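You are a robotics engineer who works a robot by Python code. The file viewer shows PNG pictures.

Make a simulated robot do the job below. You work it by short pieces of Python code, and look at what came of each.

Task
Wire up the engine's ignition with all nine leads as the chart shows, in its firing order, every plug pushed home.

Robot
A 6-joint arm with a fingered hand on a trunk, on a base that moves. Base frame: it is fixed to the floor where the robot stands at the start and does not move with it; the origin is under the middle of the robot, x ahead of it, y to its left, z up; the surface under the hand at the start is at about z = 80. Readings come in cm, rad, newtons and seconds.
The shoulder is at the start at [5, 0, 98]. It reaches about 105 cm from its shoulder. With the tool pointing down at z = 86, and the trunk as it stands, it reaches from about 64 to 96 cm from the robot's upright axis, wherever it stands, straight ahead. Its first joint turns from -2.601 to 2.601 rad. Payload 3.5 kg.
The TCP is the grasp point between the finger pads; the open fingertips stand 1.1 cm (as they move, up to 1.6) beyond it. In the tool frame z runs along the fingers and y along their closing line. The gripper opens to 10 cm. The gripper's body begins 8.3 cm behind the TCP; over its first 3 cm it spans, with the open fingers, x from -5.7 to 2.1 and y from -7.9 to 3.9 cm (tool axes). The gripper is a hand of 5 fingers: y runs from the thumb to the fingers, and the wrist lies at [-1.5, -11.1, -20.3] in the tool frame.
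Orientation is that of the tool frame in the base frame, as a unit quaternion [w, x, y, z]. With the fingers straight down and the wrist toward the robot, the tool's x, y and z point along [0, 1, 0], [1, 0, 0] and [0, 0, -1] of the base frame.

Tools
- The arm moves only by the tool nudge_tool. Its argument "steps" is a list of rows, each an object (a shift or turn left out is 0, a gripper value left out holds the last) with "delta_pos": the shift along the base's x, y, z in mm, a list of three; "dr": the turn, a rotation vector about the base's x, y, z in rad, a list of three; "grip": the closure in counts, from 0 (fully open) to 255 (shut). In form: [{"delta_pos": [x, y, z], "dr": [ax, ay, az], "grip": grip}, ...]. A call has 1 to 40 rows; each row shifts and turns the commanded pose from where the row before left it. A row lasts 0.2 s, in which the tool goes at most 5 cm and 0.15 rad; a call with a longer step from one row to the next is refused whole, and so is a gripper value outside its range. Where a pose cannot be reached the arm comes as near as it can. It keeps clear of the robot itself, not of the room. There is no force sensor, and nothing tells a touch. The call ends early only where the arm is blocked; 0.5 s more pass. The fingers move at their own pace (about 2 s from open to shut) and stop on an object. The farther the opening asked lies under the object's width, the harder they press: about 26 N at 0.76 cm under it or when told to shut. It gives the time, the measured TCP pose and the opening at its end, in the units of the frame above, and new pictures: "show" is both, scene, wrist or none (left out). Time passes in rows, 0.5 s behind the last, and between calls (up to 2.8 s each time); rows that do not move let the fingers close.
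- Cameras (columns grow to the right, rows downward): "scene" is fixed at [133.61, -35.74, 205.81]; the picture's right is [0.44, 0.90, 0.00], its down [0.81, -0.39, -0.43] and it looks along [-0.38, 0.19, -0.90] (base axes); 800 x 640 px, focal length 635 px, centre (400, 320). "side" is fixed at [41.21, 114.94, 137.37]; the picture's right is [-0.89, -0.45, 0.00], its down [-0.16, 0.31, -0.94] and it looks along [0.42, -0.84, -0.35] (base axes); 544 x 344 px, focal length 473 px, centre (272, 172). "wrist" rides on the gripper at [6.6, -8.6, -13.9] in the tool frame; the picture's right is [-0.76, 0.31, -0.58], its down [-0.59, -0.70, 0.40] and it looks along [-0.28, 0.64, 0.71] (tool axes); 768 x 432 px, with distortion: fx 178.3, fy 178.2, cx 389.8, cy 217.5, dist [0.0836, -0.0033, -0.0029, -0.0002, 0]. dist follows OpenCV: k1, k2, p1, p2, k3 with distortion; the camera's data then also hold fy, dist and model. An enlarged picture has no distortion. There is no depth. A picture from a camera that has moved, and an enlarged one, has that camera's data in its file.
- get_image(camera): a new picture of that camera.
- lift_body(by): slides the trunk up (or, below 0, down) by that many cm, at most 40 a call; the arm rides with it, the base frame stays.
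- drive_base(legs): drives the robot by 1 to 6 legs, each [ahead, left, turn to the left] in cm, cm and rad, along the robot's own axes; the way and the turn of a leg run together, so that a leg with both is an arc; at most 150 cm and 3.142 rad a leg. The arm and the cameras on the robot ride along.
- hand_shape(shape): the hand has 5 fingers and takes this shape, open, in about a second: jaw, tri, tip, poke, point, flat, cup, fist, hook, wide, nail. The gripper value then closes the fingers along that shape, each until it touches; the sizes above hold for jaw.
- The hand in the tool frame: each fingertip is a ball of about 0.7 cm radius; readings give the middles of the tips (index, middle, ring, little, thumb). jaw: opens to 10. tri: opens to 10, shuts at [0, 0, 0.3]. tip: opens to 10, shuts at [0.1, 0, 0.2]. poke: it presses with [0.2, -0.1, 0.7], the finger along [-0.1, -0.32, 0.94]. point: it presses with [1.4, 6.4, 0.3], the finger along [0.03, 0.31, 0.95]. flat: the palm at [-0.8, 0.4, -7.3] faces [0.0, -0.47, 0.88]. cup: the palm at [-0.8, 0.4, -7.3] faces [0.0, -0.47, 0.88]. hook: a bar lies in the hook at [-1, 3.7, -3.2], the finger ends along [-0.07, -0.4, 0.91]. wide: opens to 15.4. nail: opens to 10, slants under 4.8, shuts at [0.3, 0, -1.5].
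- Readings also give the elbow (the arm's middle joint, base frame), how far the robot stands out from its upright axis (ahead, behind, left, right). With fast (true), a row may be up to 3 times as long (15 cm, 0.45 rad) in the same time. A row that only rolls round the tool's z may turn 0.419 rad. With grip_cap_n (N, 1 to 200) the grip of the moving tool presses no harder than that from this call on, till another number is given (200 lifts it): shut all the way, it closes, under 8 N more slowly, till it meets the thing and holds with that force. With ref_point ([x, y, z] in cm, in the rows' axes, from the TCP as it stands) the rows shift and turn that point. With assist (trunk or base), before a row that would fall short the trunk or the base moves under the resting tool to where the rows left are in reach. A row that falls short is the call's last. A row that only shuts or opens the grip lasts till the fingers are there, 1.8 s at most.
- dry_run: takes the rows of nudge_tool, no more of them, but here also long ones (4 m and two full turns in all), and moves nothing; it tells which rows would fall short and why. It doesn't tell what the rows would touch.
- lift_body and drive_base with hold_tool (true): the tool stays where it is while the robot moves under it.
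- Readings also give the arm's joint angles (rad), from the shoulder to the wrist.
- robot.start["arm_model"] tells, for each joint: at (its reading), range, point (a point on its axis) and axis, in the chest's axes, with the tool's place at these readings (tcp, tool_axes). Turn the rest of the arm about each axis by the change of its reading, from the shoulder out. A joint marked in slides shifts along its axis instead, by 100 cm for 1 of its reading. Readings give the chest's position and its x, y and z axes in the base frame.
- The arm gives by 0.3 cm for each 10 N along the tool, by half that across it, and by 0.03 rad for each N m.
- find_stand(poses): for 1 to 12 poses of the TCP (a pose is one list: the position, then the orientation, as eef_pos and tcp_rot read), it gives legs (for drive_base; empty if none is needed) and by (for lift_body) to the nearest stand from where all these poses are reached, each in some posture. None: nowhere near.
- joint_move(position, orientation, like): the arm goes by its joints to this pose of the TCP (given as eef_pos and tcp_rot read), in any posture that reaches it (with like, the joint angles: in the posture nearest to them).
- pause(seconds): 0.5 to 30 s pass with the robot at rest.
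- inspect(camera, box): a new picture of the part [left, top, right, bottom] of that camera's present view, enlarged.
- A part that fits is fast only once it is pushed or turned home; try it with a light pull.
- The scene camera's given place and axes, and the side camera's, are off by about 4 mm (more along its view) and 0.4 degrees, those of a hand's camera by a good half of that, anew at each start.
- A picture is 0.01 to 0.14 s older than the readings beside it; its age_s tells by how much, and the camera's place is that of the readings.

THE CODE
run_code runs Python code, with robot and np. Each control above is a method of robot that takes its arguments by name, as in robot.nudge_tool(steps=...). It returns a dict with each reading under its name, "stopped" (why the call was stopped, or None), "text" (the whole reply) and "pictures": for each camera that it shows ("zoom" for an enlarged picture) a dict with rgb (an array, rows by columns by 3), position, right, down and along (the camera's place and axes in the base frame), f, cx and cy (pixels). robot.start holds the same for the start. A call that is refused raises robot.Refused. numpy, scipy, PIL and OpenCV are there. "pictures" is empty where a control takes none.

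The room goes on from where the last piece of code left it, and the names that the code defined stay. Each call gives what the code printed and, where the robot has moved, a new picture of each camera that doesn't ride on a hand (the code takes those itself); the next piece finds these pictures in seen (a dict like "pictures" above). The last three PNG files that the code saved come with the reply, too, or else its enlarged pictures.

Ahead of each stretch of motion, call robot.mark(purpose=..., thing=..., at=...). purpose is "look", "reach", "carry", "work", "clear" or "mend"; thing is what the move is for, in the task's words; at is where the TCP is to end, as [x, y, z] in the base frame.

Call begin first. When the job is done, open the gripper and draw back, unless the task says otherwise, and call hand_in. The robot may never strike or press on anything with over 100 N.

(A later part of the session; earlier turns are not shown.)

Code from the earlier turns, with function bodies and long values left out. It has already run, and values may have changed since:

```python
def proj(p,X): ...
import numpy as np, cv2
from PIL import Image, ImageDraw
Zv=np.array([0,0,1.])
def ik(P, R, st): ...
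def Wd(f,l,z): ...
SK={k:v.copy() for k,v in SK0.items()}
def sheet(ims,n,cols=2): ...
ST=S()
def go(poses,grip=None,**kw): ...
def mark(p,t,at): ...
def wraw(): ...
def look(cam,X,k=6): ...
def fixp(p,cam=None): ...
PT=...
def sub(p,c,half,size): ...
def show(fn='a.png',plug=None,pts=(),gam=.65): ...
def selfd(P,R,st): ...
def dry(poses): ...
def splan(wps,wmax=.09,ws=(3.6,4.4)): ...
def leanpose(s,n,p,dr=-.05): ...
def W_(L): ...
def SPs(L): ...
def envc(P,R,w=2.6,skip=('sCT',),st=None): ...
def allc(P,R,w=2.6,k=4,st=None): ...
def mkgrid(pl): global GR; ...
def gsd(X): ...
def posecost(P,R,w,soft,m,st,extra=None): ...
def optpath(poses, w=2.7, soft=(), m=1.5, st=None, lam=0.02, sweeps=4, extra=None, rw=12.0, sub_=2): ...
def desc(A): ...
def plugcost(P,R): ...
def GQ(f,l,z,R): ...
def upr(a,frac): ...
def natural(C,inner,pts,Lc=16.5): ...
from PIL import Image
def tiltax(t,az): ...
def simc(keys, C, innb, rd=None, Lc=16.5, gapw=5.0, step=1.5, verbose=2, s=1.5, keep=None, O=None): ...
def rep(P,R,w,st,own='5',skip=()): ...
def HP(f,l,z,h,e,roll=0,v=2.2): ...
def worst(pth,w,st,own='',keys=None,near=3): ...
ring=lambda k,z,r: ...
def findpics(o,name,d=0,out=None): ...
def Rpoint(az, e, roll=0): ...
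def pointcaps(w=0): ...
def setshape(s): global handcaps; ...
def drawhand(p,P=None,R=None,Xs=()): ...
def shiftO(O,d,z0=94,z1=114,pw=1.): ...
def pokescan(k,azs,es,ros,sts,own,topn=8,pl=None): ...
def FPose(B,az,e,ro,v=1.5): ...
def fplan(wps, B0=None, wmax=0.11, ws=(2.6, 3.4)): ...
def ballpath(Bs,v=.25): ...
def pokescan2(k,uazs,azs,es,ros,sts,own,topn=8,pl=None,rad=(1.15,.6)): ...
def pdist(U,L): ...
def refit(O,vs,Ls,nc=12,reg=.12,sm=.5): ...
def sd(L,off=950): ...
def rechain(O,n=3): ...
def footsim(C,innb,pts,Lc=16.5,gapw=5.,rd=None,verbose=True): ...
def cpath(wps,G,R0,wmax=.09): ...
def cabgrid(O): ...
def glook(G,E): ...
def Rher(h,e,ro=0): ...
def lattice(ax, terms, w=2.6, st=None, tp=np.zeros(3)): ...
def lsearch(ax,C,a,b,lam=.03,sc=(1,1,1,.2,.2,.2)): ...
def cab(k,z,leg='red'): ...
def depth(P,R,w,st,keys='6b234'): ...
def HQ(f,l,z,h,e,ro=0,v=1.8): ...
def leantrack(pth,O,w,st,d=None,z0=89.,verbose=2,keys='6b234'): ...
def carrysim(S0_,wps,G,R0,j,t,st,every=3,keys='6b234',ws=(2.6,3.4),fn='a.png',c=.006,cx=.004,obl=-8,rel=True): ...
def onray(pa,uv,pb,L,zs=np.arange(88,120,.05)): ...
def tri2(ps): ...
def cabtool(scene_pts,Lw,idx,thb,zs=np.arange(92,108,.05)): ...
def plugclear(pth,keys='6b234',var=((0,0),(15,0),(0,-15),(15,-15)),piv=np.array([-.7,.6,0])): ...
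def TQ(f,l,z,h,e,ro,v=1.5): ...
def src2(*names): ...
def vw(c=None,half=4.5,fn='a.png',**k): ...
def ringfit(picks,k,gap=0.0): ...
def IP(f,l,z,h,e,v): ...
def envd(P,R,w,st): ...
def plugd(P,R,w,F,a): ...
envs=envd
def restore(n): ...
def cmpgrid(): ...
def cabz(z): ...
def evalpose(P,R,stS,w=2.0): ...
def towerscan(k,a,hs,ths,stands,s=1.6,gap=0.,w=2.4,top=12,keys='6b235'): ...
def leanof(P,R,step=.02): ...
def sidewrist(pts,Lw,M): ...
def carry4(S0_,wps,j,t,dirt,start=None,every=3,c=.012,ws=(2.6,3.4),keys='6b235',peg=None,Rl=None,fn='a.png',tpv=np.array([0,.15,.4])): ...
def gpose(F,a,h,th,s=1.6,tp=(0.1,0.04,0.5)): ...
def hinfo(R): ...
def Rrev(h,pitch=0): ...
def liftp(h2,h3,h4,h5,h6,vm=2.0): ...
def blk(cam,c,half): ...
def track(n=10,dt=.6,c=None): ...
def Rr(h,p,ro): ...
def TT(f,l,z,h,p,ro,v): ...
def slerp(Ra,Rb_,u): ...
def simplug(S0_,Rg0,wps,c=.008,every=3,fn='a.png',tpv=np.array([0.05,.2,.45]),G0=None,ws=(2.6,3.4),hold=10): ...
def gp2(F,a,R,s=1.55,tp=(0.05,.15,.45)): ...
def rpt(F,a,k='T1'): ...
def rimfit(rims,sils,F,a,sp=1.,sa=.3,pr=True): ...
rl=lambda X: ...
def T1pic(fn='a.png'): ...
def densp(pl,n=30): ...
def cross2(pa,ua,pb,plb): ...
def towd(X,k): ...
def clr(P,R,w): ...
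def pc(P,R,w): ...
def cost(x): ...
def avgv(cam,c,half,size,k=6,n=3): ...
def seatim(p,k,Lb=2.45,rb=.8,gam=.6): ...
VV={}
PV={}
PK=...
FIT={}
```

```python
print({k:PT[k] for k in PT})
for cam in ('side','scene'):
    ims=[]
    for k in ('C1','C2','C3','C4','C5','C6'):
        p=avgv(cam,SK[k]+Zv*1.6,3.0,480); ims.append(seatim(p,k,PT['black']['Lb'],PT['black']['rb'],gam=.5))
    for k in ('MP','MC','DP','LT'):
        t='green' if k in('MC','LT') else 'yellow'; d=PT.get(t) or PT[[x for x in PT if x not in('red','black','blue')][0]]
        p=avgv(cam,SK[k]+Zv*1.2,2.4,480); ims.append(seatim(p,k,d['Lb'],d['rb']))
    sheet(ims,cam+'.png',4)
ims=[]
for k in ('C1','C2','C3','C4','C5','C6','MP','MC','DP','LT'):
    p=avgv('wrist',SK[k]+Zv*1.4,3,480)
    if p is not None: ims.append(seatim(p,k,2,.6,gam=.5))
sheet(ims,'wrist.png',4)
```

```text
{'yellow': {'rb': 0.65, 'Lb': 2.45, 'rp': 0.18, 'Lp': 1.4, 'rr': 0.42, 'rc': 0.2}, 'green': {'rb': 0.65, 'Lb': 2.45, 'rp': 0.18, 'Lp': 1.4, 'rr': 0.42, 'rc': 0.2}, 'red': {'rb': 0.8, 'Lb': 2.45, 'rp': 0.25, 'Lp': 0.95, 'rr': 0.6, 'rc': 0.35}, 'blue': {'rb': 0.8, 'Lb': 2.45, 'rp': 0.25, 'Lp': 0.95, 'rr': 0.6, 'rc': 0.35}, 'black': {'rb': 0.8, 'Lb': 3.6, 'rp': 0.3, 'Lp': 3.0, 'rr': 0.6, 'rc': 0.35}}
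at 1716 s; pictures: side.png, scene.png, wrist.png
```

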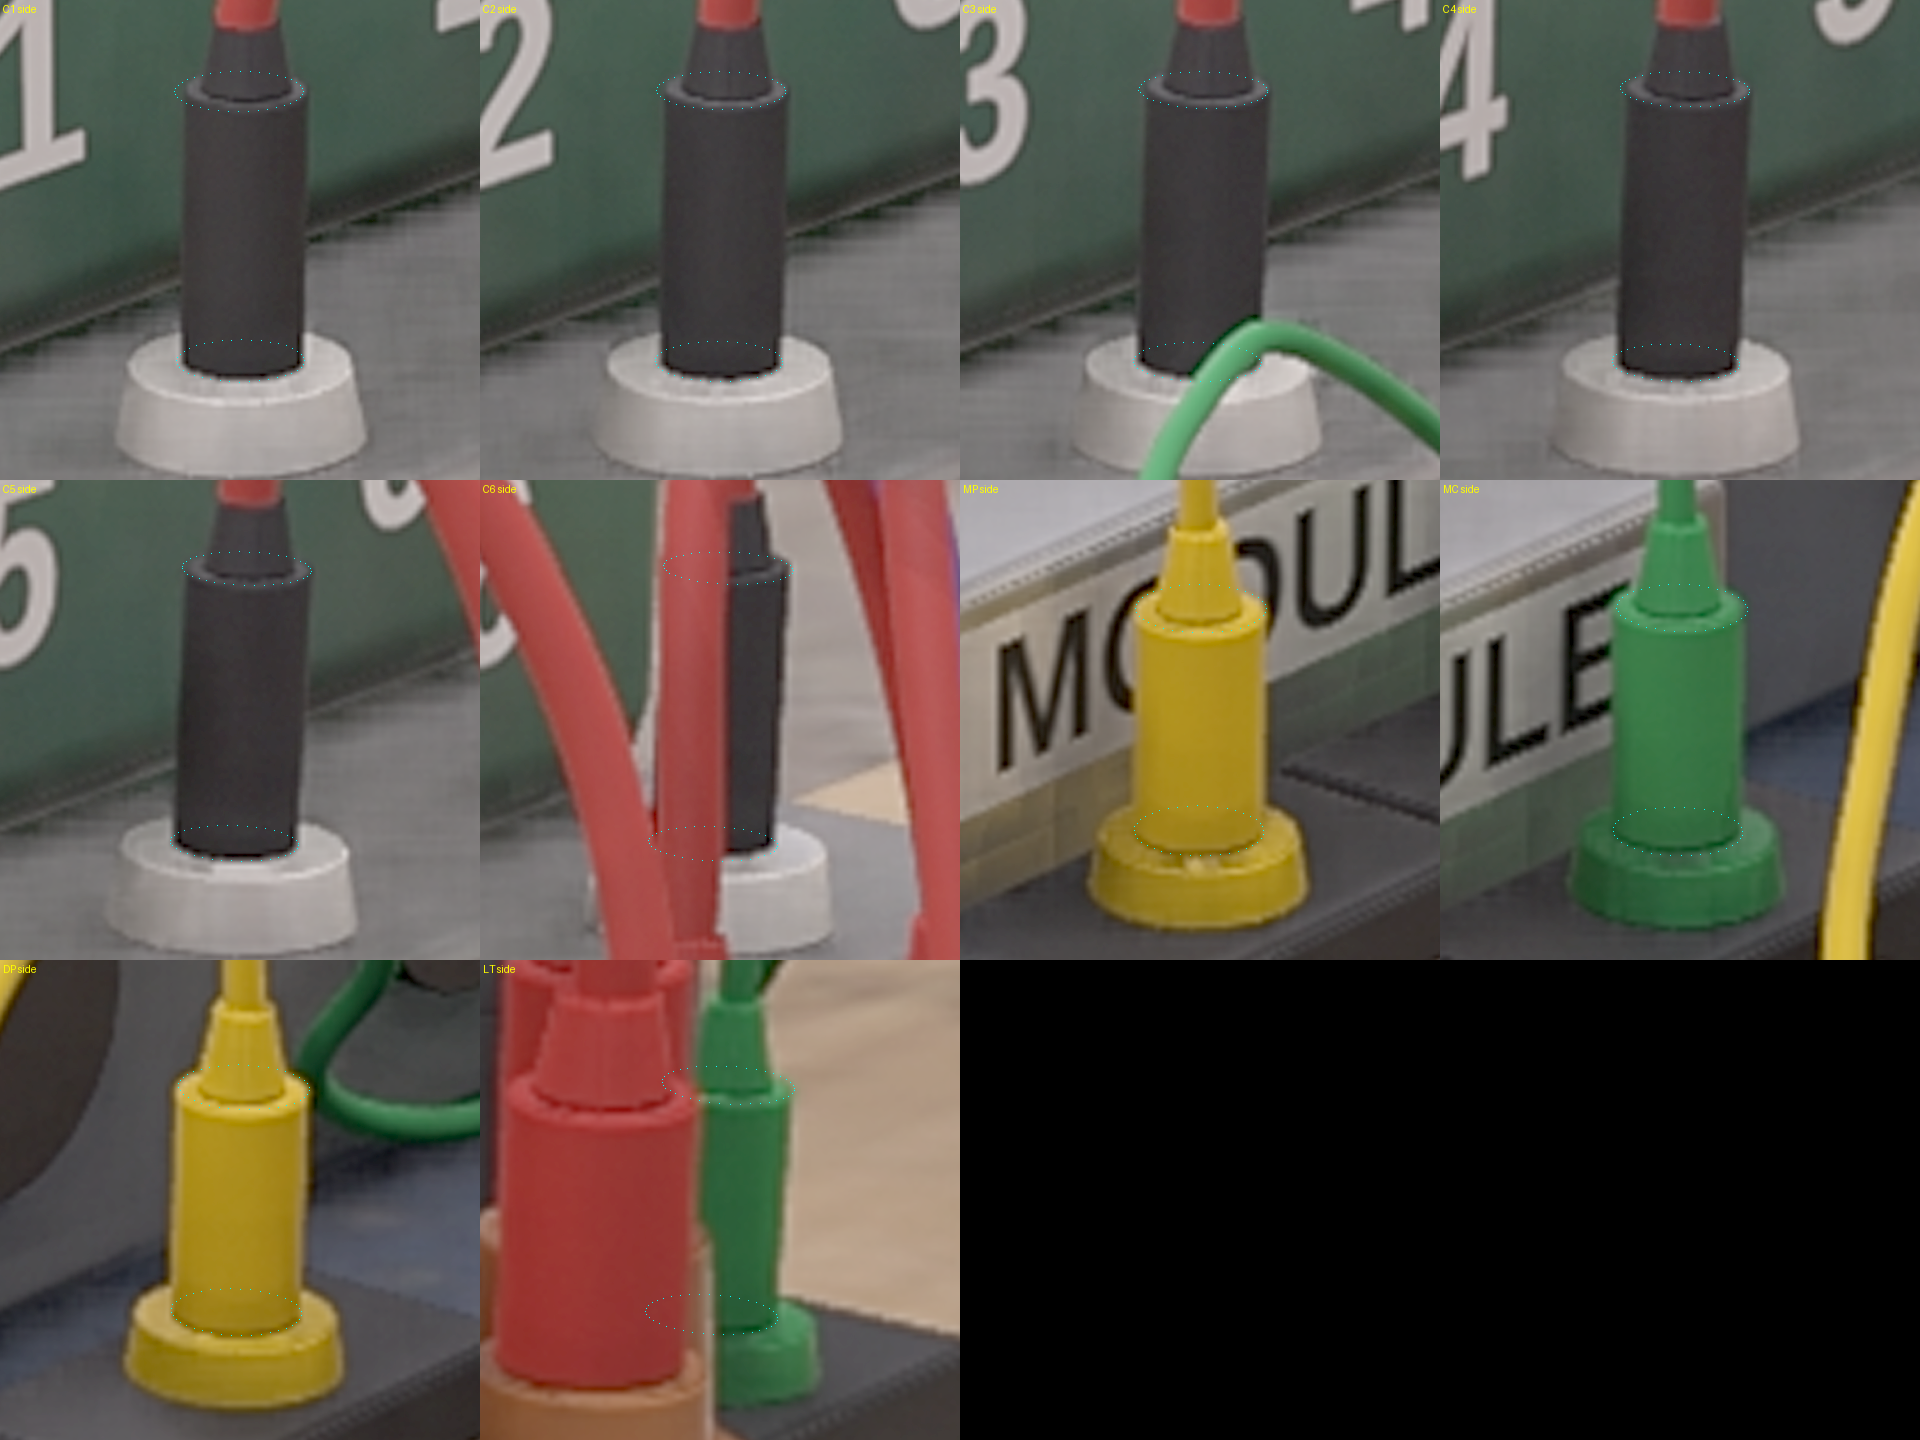

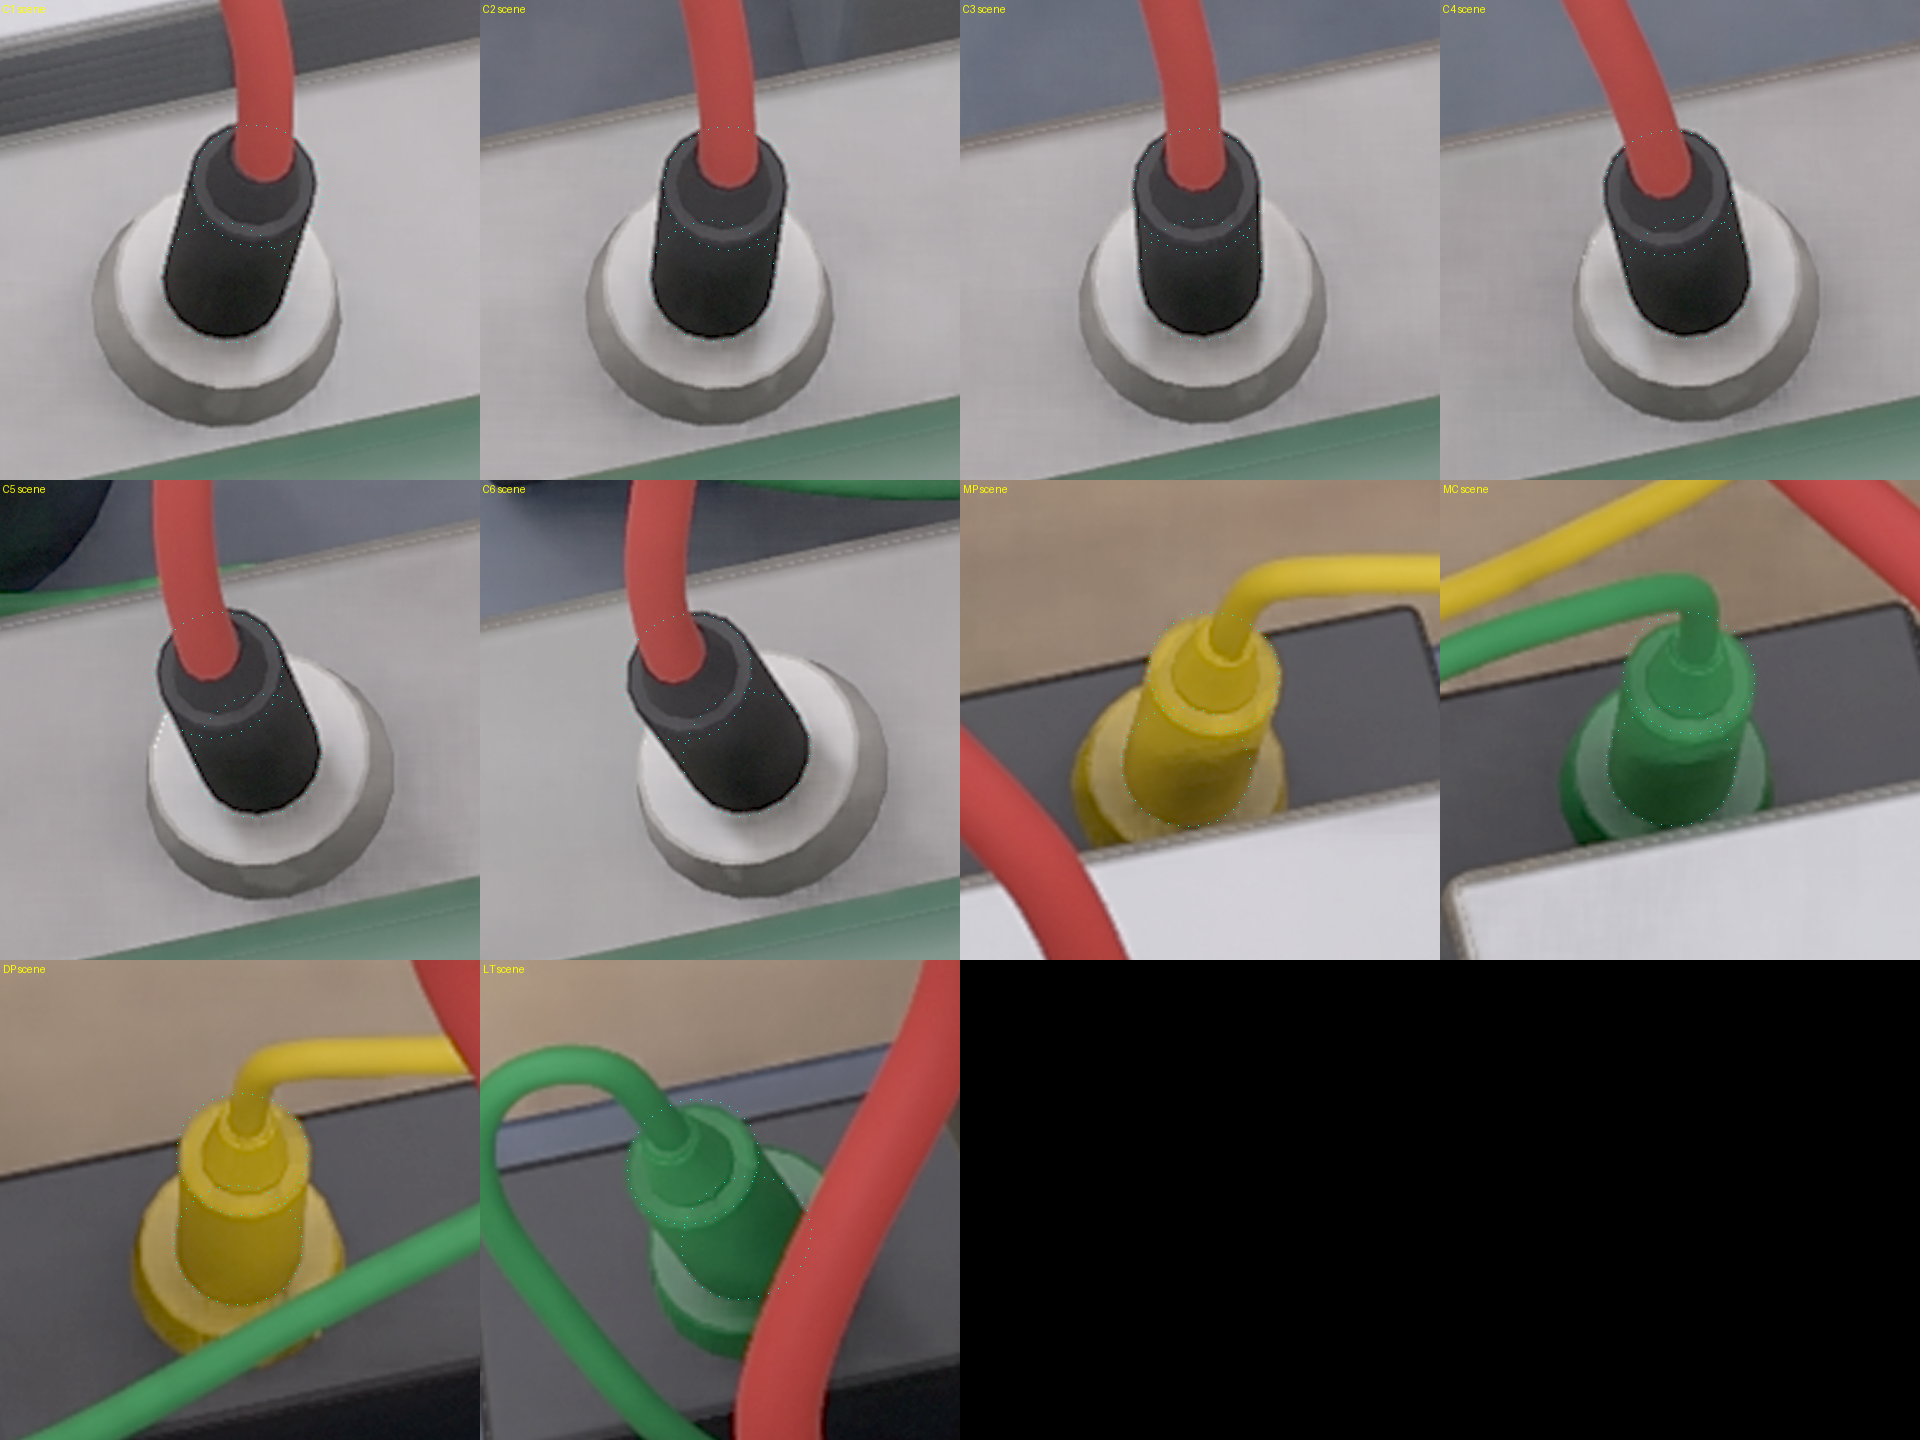

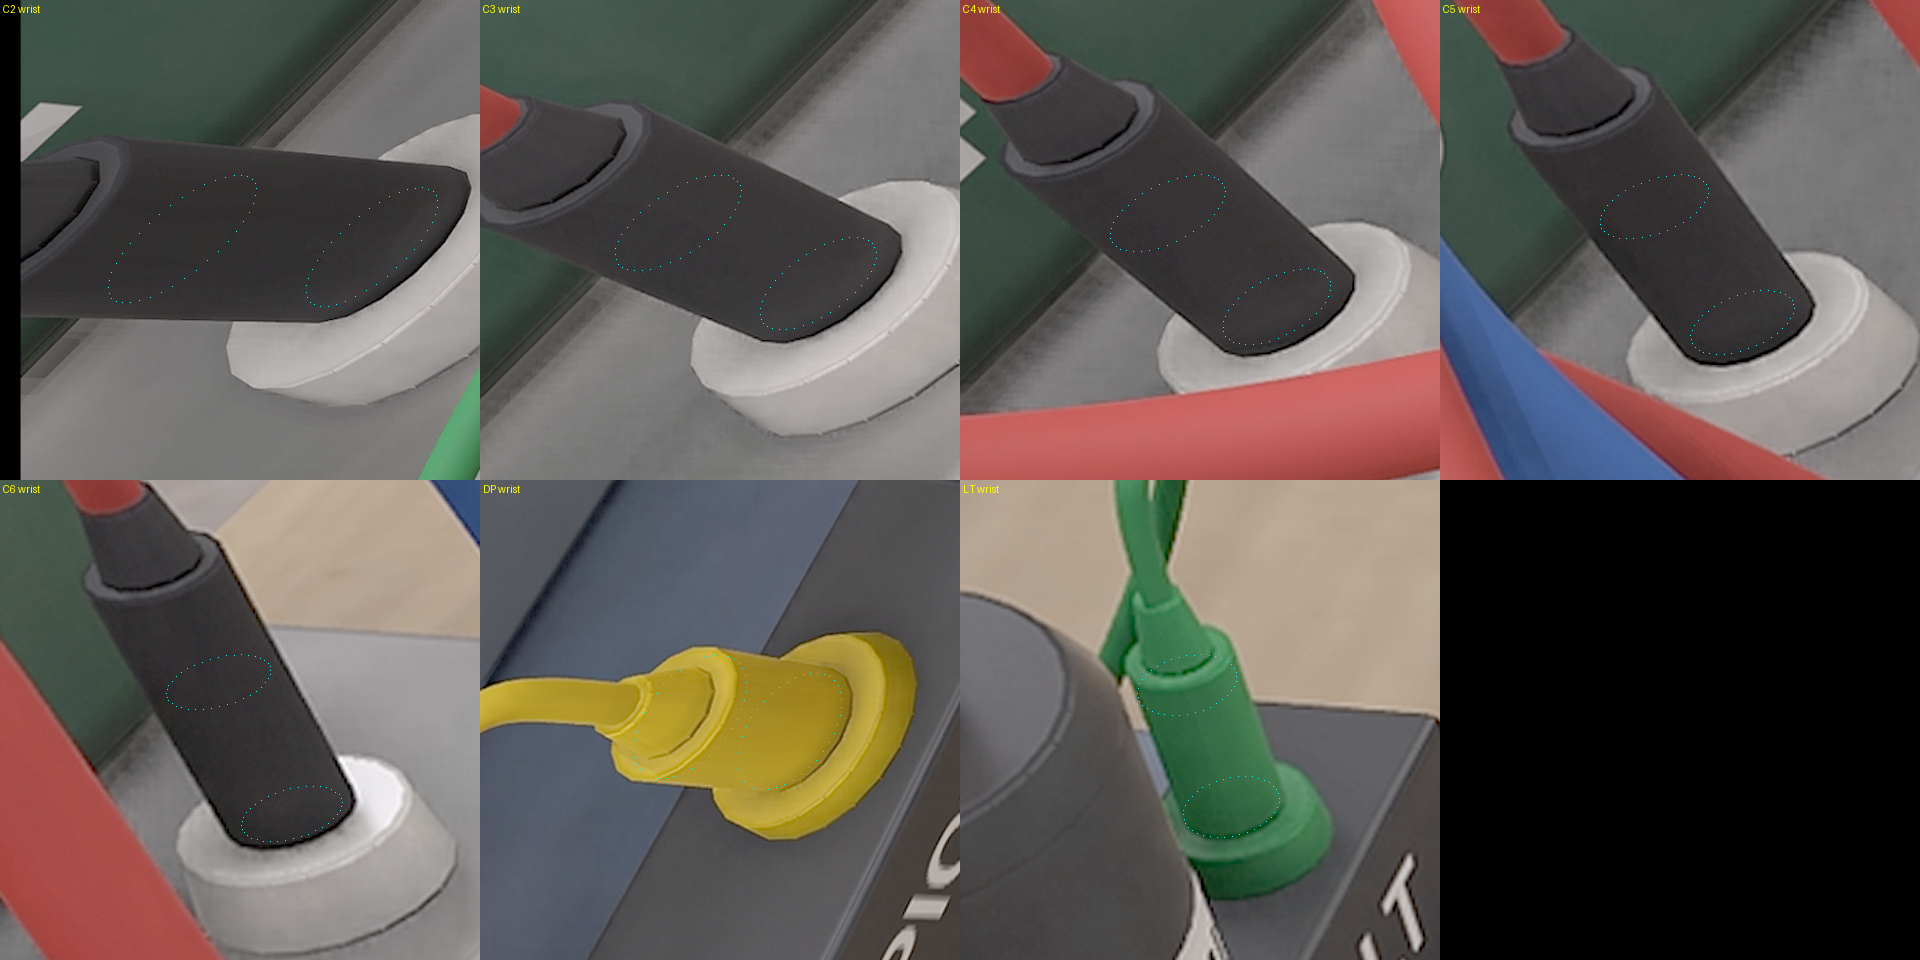

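```python
c=Wd(-10,0,98)
p=sub(fixp(look('scene',c,2.2)),c,29,1300); im=Image.fromarray(np.clip(255*(p['rgb']/255.)**.75,0,255).astype(np.uint8)); dr=ImageDraw.Draw(im)
from PIL import ImageFont
try: ft=ImageFont.load_default(size=22)
except Exception: ft=None
for k,s in SK.items():
    u,v_=proj(p,s-Zv*1.2)[0]; dr.text((u-12,v_+16),k,fill=(255,255,0),font=ft)
im.save('a.png')
c=Wd(-35,-33,94); q=look('side',c,4); Image.fromarray(q['rgb']).resize((1088,688)).save('b.png')
import glob
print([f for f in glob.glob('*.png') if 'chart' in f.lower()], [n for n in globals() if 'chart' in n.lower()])
c=Wd(-10,0,100); p2=sub(fixp(look('side',c,2.2)),c,22,1100); Image.fromarray(np.clip(255*(p2['rgb']/255.)**.75,0,255).astype(np.uint8)).save('c.png')
```

```text
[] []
at 1716 s; pictures: a.png, b.png, c.png
```

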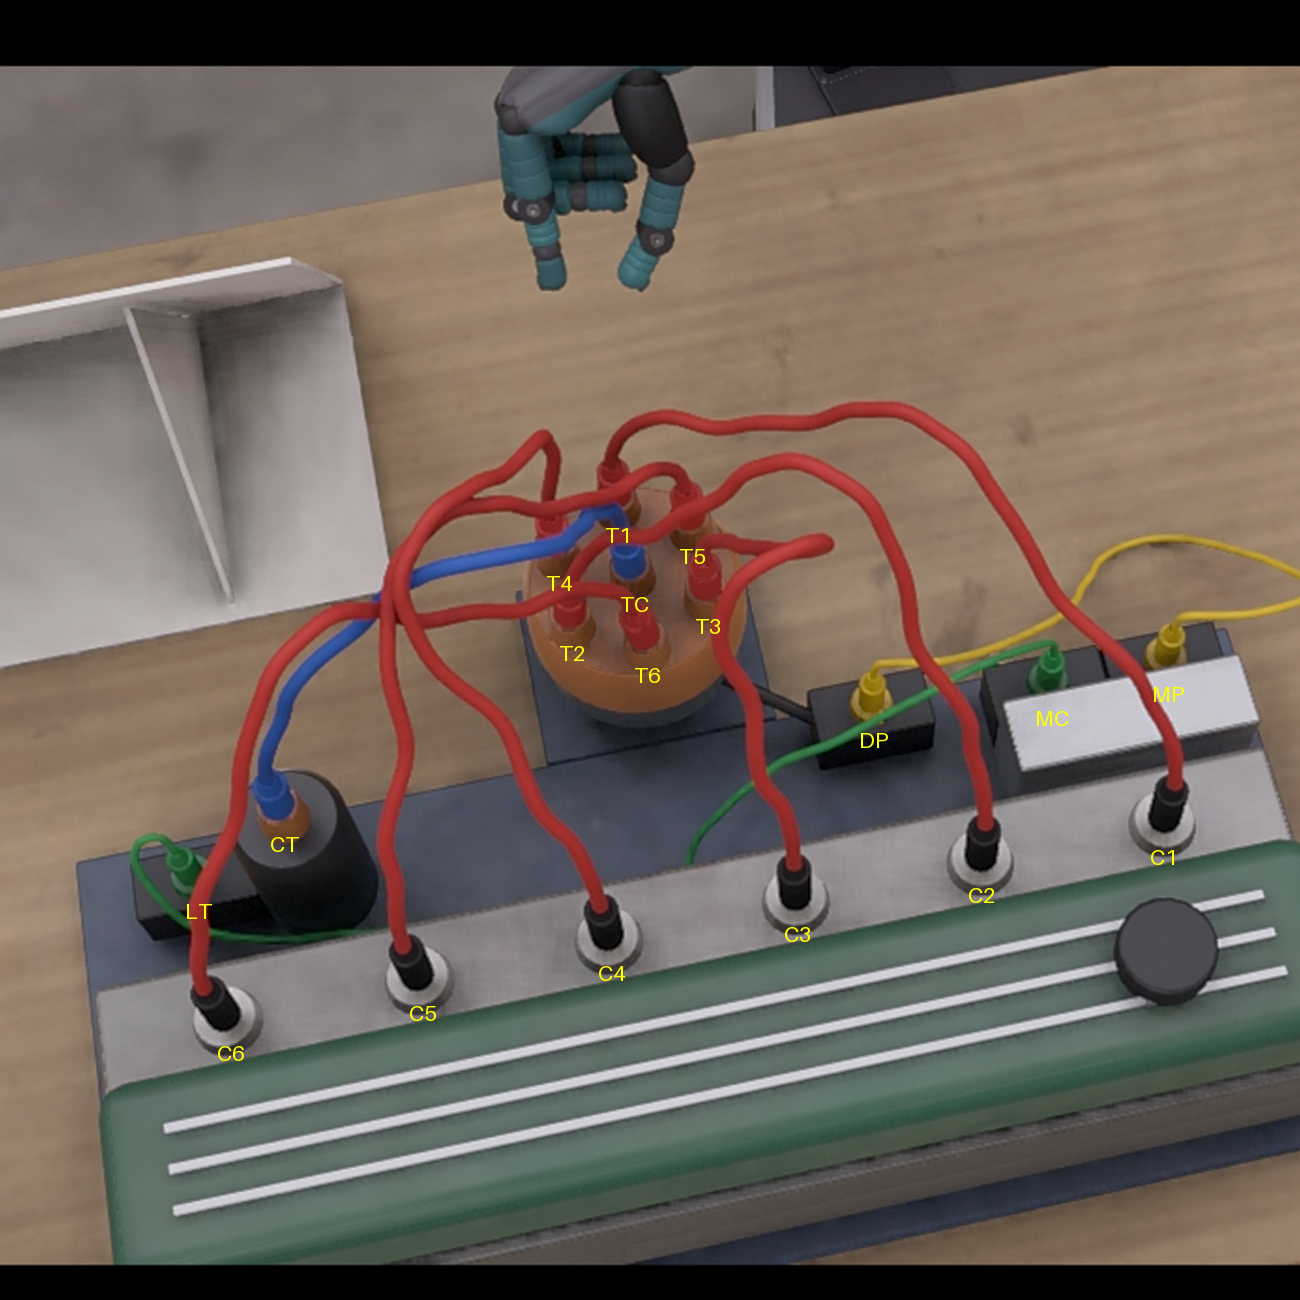

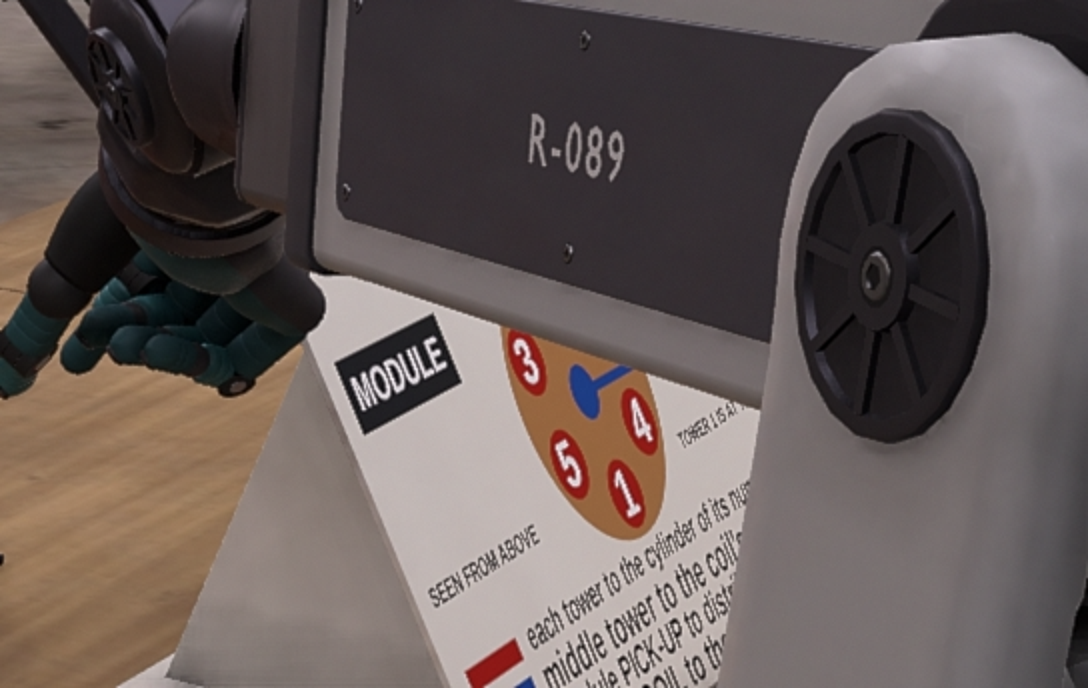

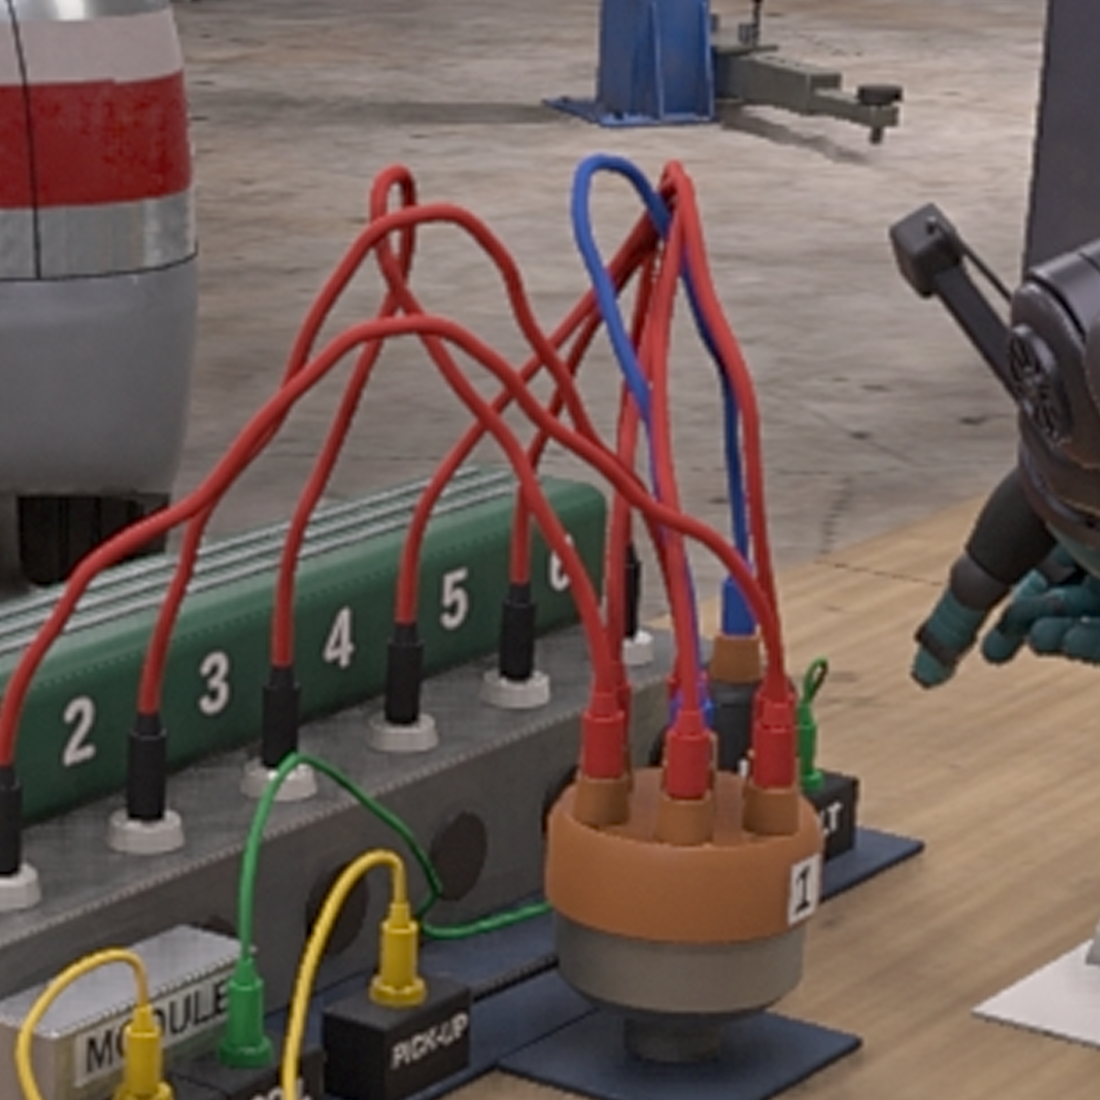

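```python
for tgt in ((-32,1,110),(-33,-1,110),(-32,0,112)):
    P=Wd(*tgt); pth=splan([(P,None,2.2)])
    print(tgt,len(pth),[ik(p_,r_,ST.st)[0][3].round(3) for p_,r_ in pth[::2]],envs(P,ST.Rc,10,ST.st),min(v_[0] for v_ in worst(pth,10,ST.st).values()),min(selfd(p_,r_,ST.st) for p_,r_ in pth))
print([envs(p_,r_,10,ST.st) for p_,r_ in pth[::3]])
```

```text
(-32, 1, 110) 13 [np.float64(0.038), np.float64(0.036), np.float64(0.031), np.float64(0.023), np.float64(0.019), np.float64(0.017), np.float64(0.017)] 8.3 idx 8.4 6.669985856633961
(-33, -1, 110) 13 [np.float64(0.038), np.float64(0.037), np.float64(0.032), np.float64(0.028), np.float64(0.026), np.float64(0.025), np.float64(0.025)] 7.4 idx 8.4 6.669861281149391
(-32, 0, 112) 14 [np.float64(0.038), np.float64(0.037), np.float64(0.033), np.float64(0.028), np.float64(0.026), np.float64(0.026), np.float64(0.026)] 8.5 idx 8.4 6.669972317196812
['6.7 idx', '6.5 idx', '6.4 idx', '7.8 idx', '8.5 idx']
at 1716 s; pictures: none, as the robot has not moved
```

```python
P=Wd(-33,0,112); pth=splan([(P,None,2.2)])
assert dry(pth)
mark('clear','hand away from the wired engine',P)
go(pth,grip=0)
ims=[]
for k in ('T1','T5','T3','T6','T2','T4','TC','CT'):
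    ims.append(seatim(avgv('side',SK[k]+Zv*1.4,2.2,480),k))
sheet(ims,'side.png',4)
wraw(); ims=[]
for k in ('T1','T5','T3','T6','T2','T4','TC','CT'):
    p=avgv('wrist',SK[k]+Zv*1.4,2.2,480)
    if p is not None: ims.append(seatim(p,k))
sheet(ims,'wrist.png',4)
```

```text
t 1720.6 P [ 66.76 -17.68 111.93] E [-33.013   0.036 111.93 ] err [-0.004  0.038 -0.07 ] rerr [0.003 0.001 0.001] w 9.91 stopped None
   q [ 1.045  1.691  0.     0.023 -0.236 -0.829  1.216] stand [-82.652  49.173 121.08 ] -0.029 idx [-0.03  5.46  0.04] thb [ 0.01 -5.8   0.3 ]
at 1721 s; pictures: scene, side, side.png, wrist.png
```

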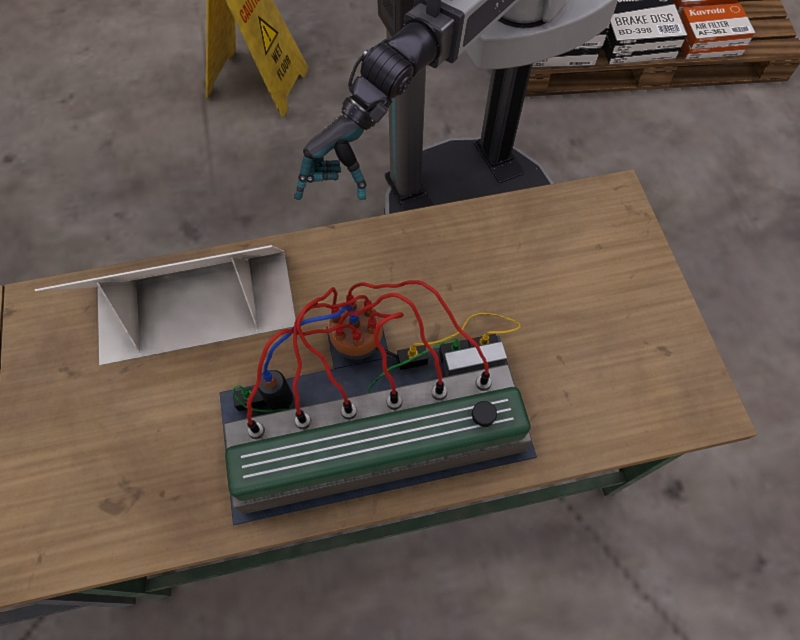

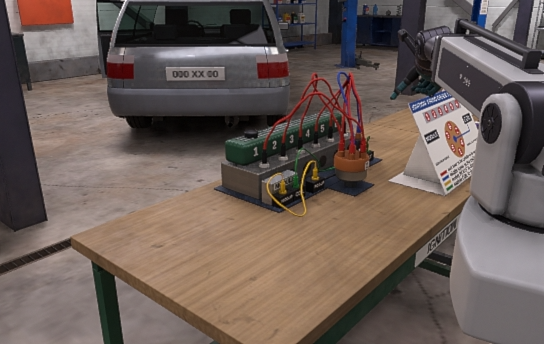

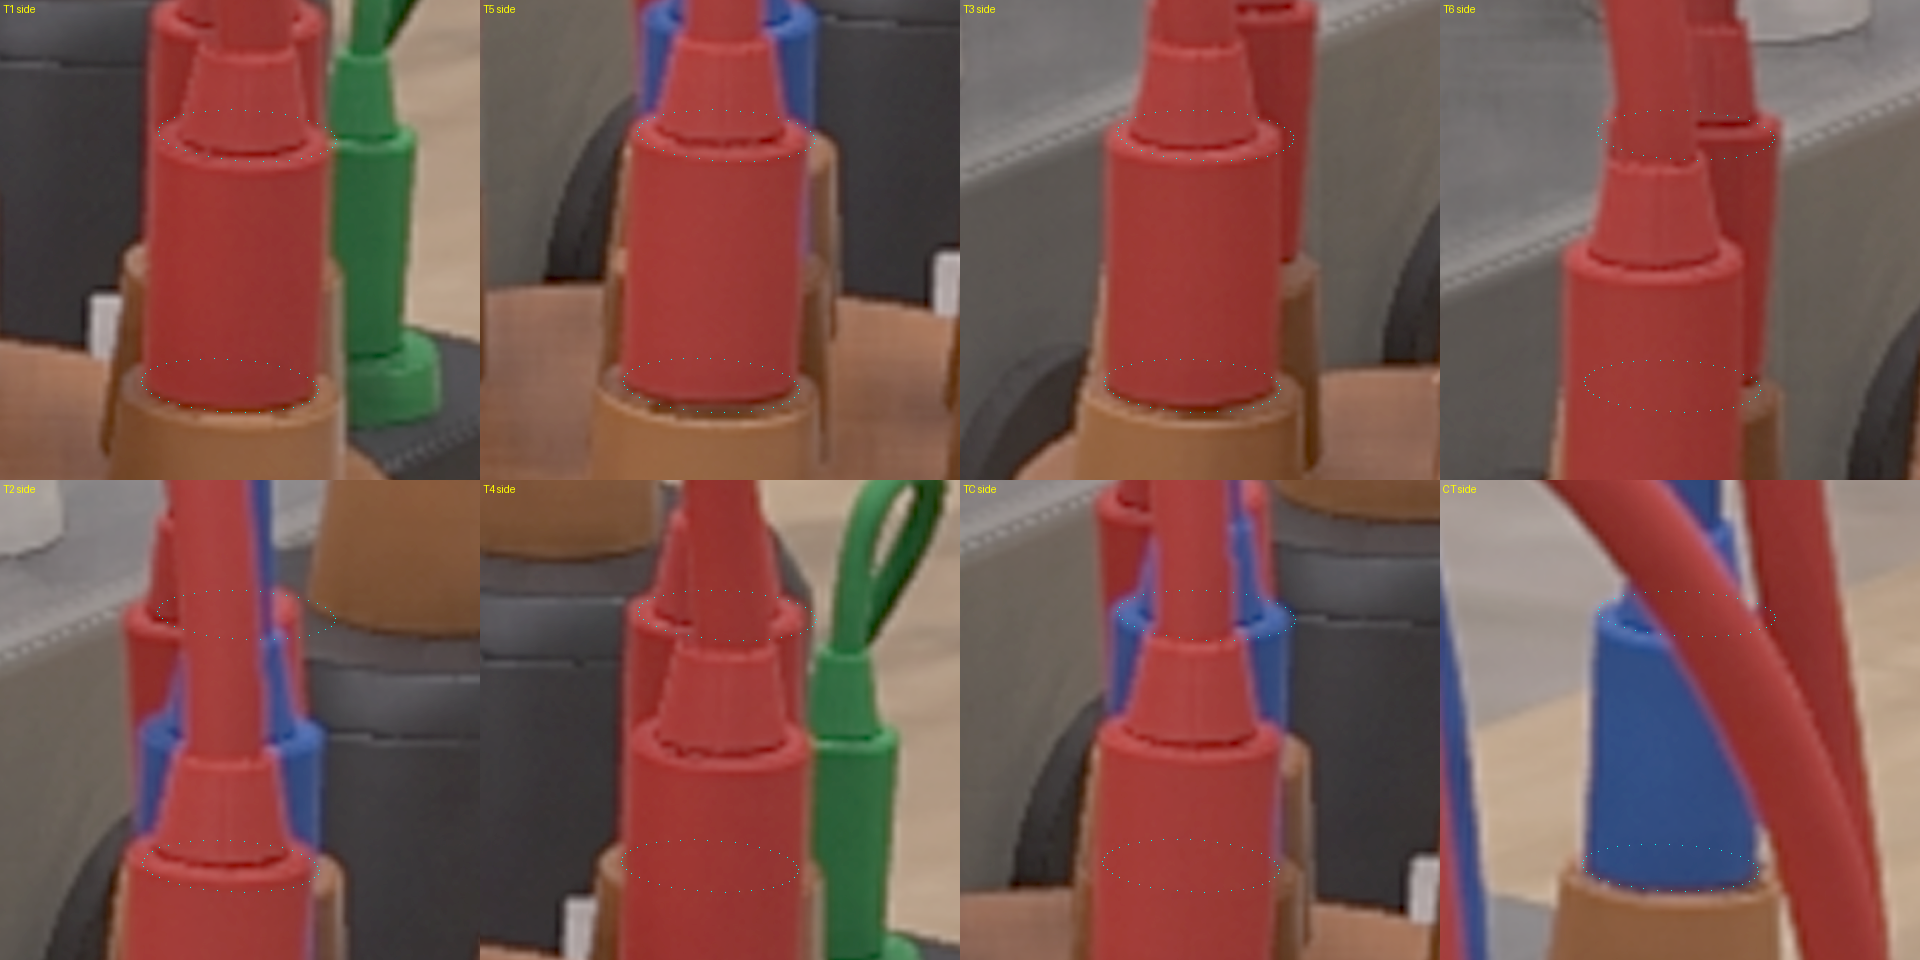

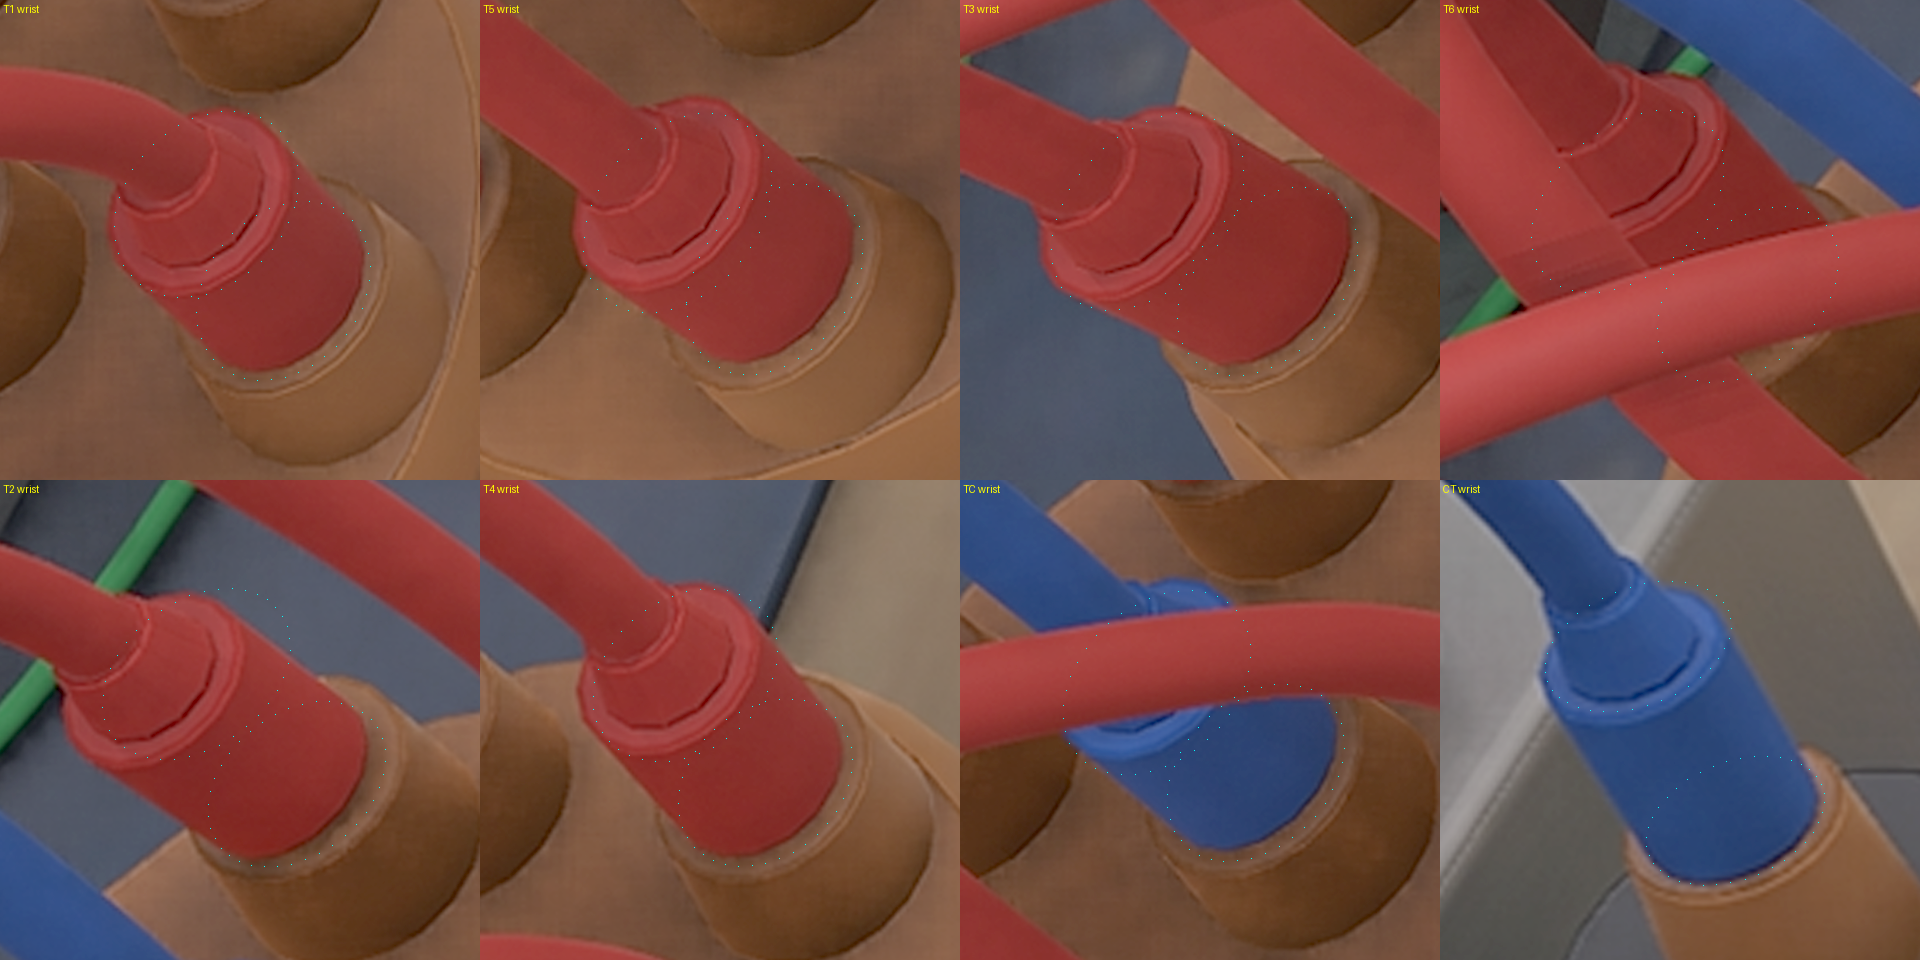

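```python
c=Wd(-35,-30,94); q=look('side',c,3); Image.fromarray(q['rgb']).resize((1360,860),Image.LANCZOS).save('a.png')
now=robot.get_image(camera='scene')['pictures']['scene']['rgb']; st0=robot.start['pictures']['scene']['rgb']
sheet([Image.fromarray(np.array(st0,np.uint8)),Image.fromarray(np.array(now,np.uint8))],'b.png',2)
```

```text
at 1721 s; pictures: a.png, b.png
```

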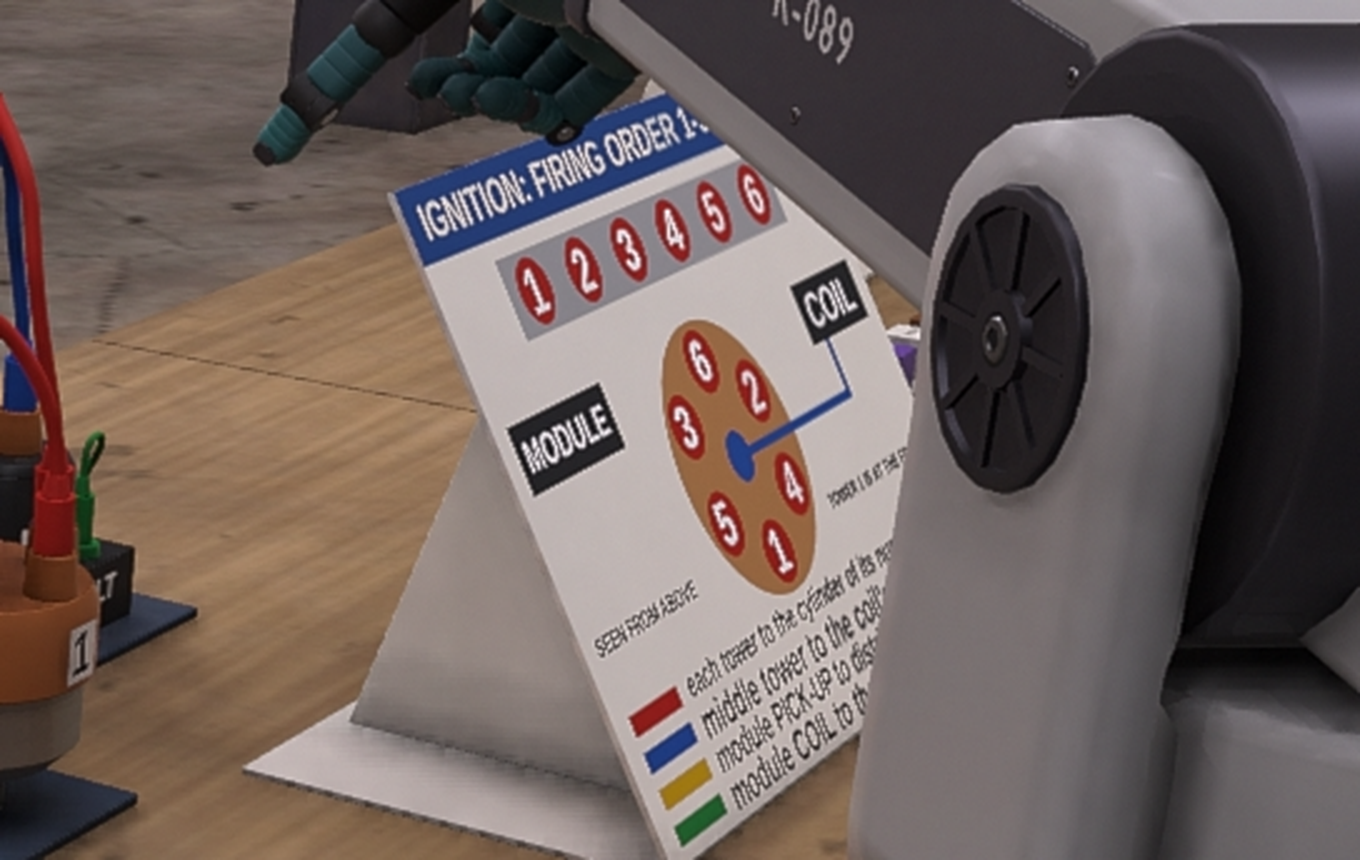

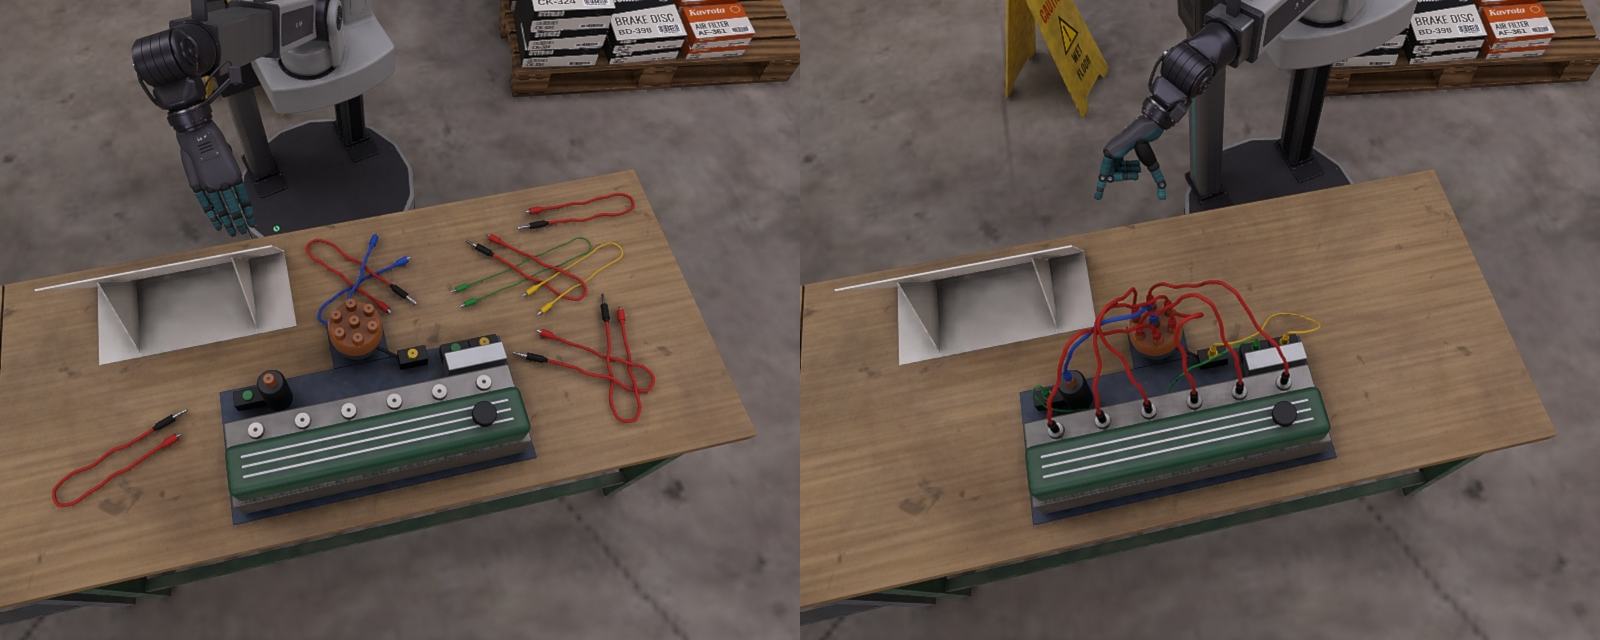

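Request:
hand_in()

```text
Handed in.
```

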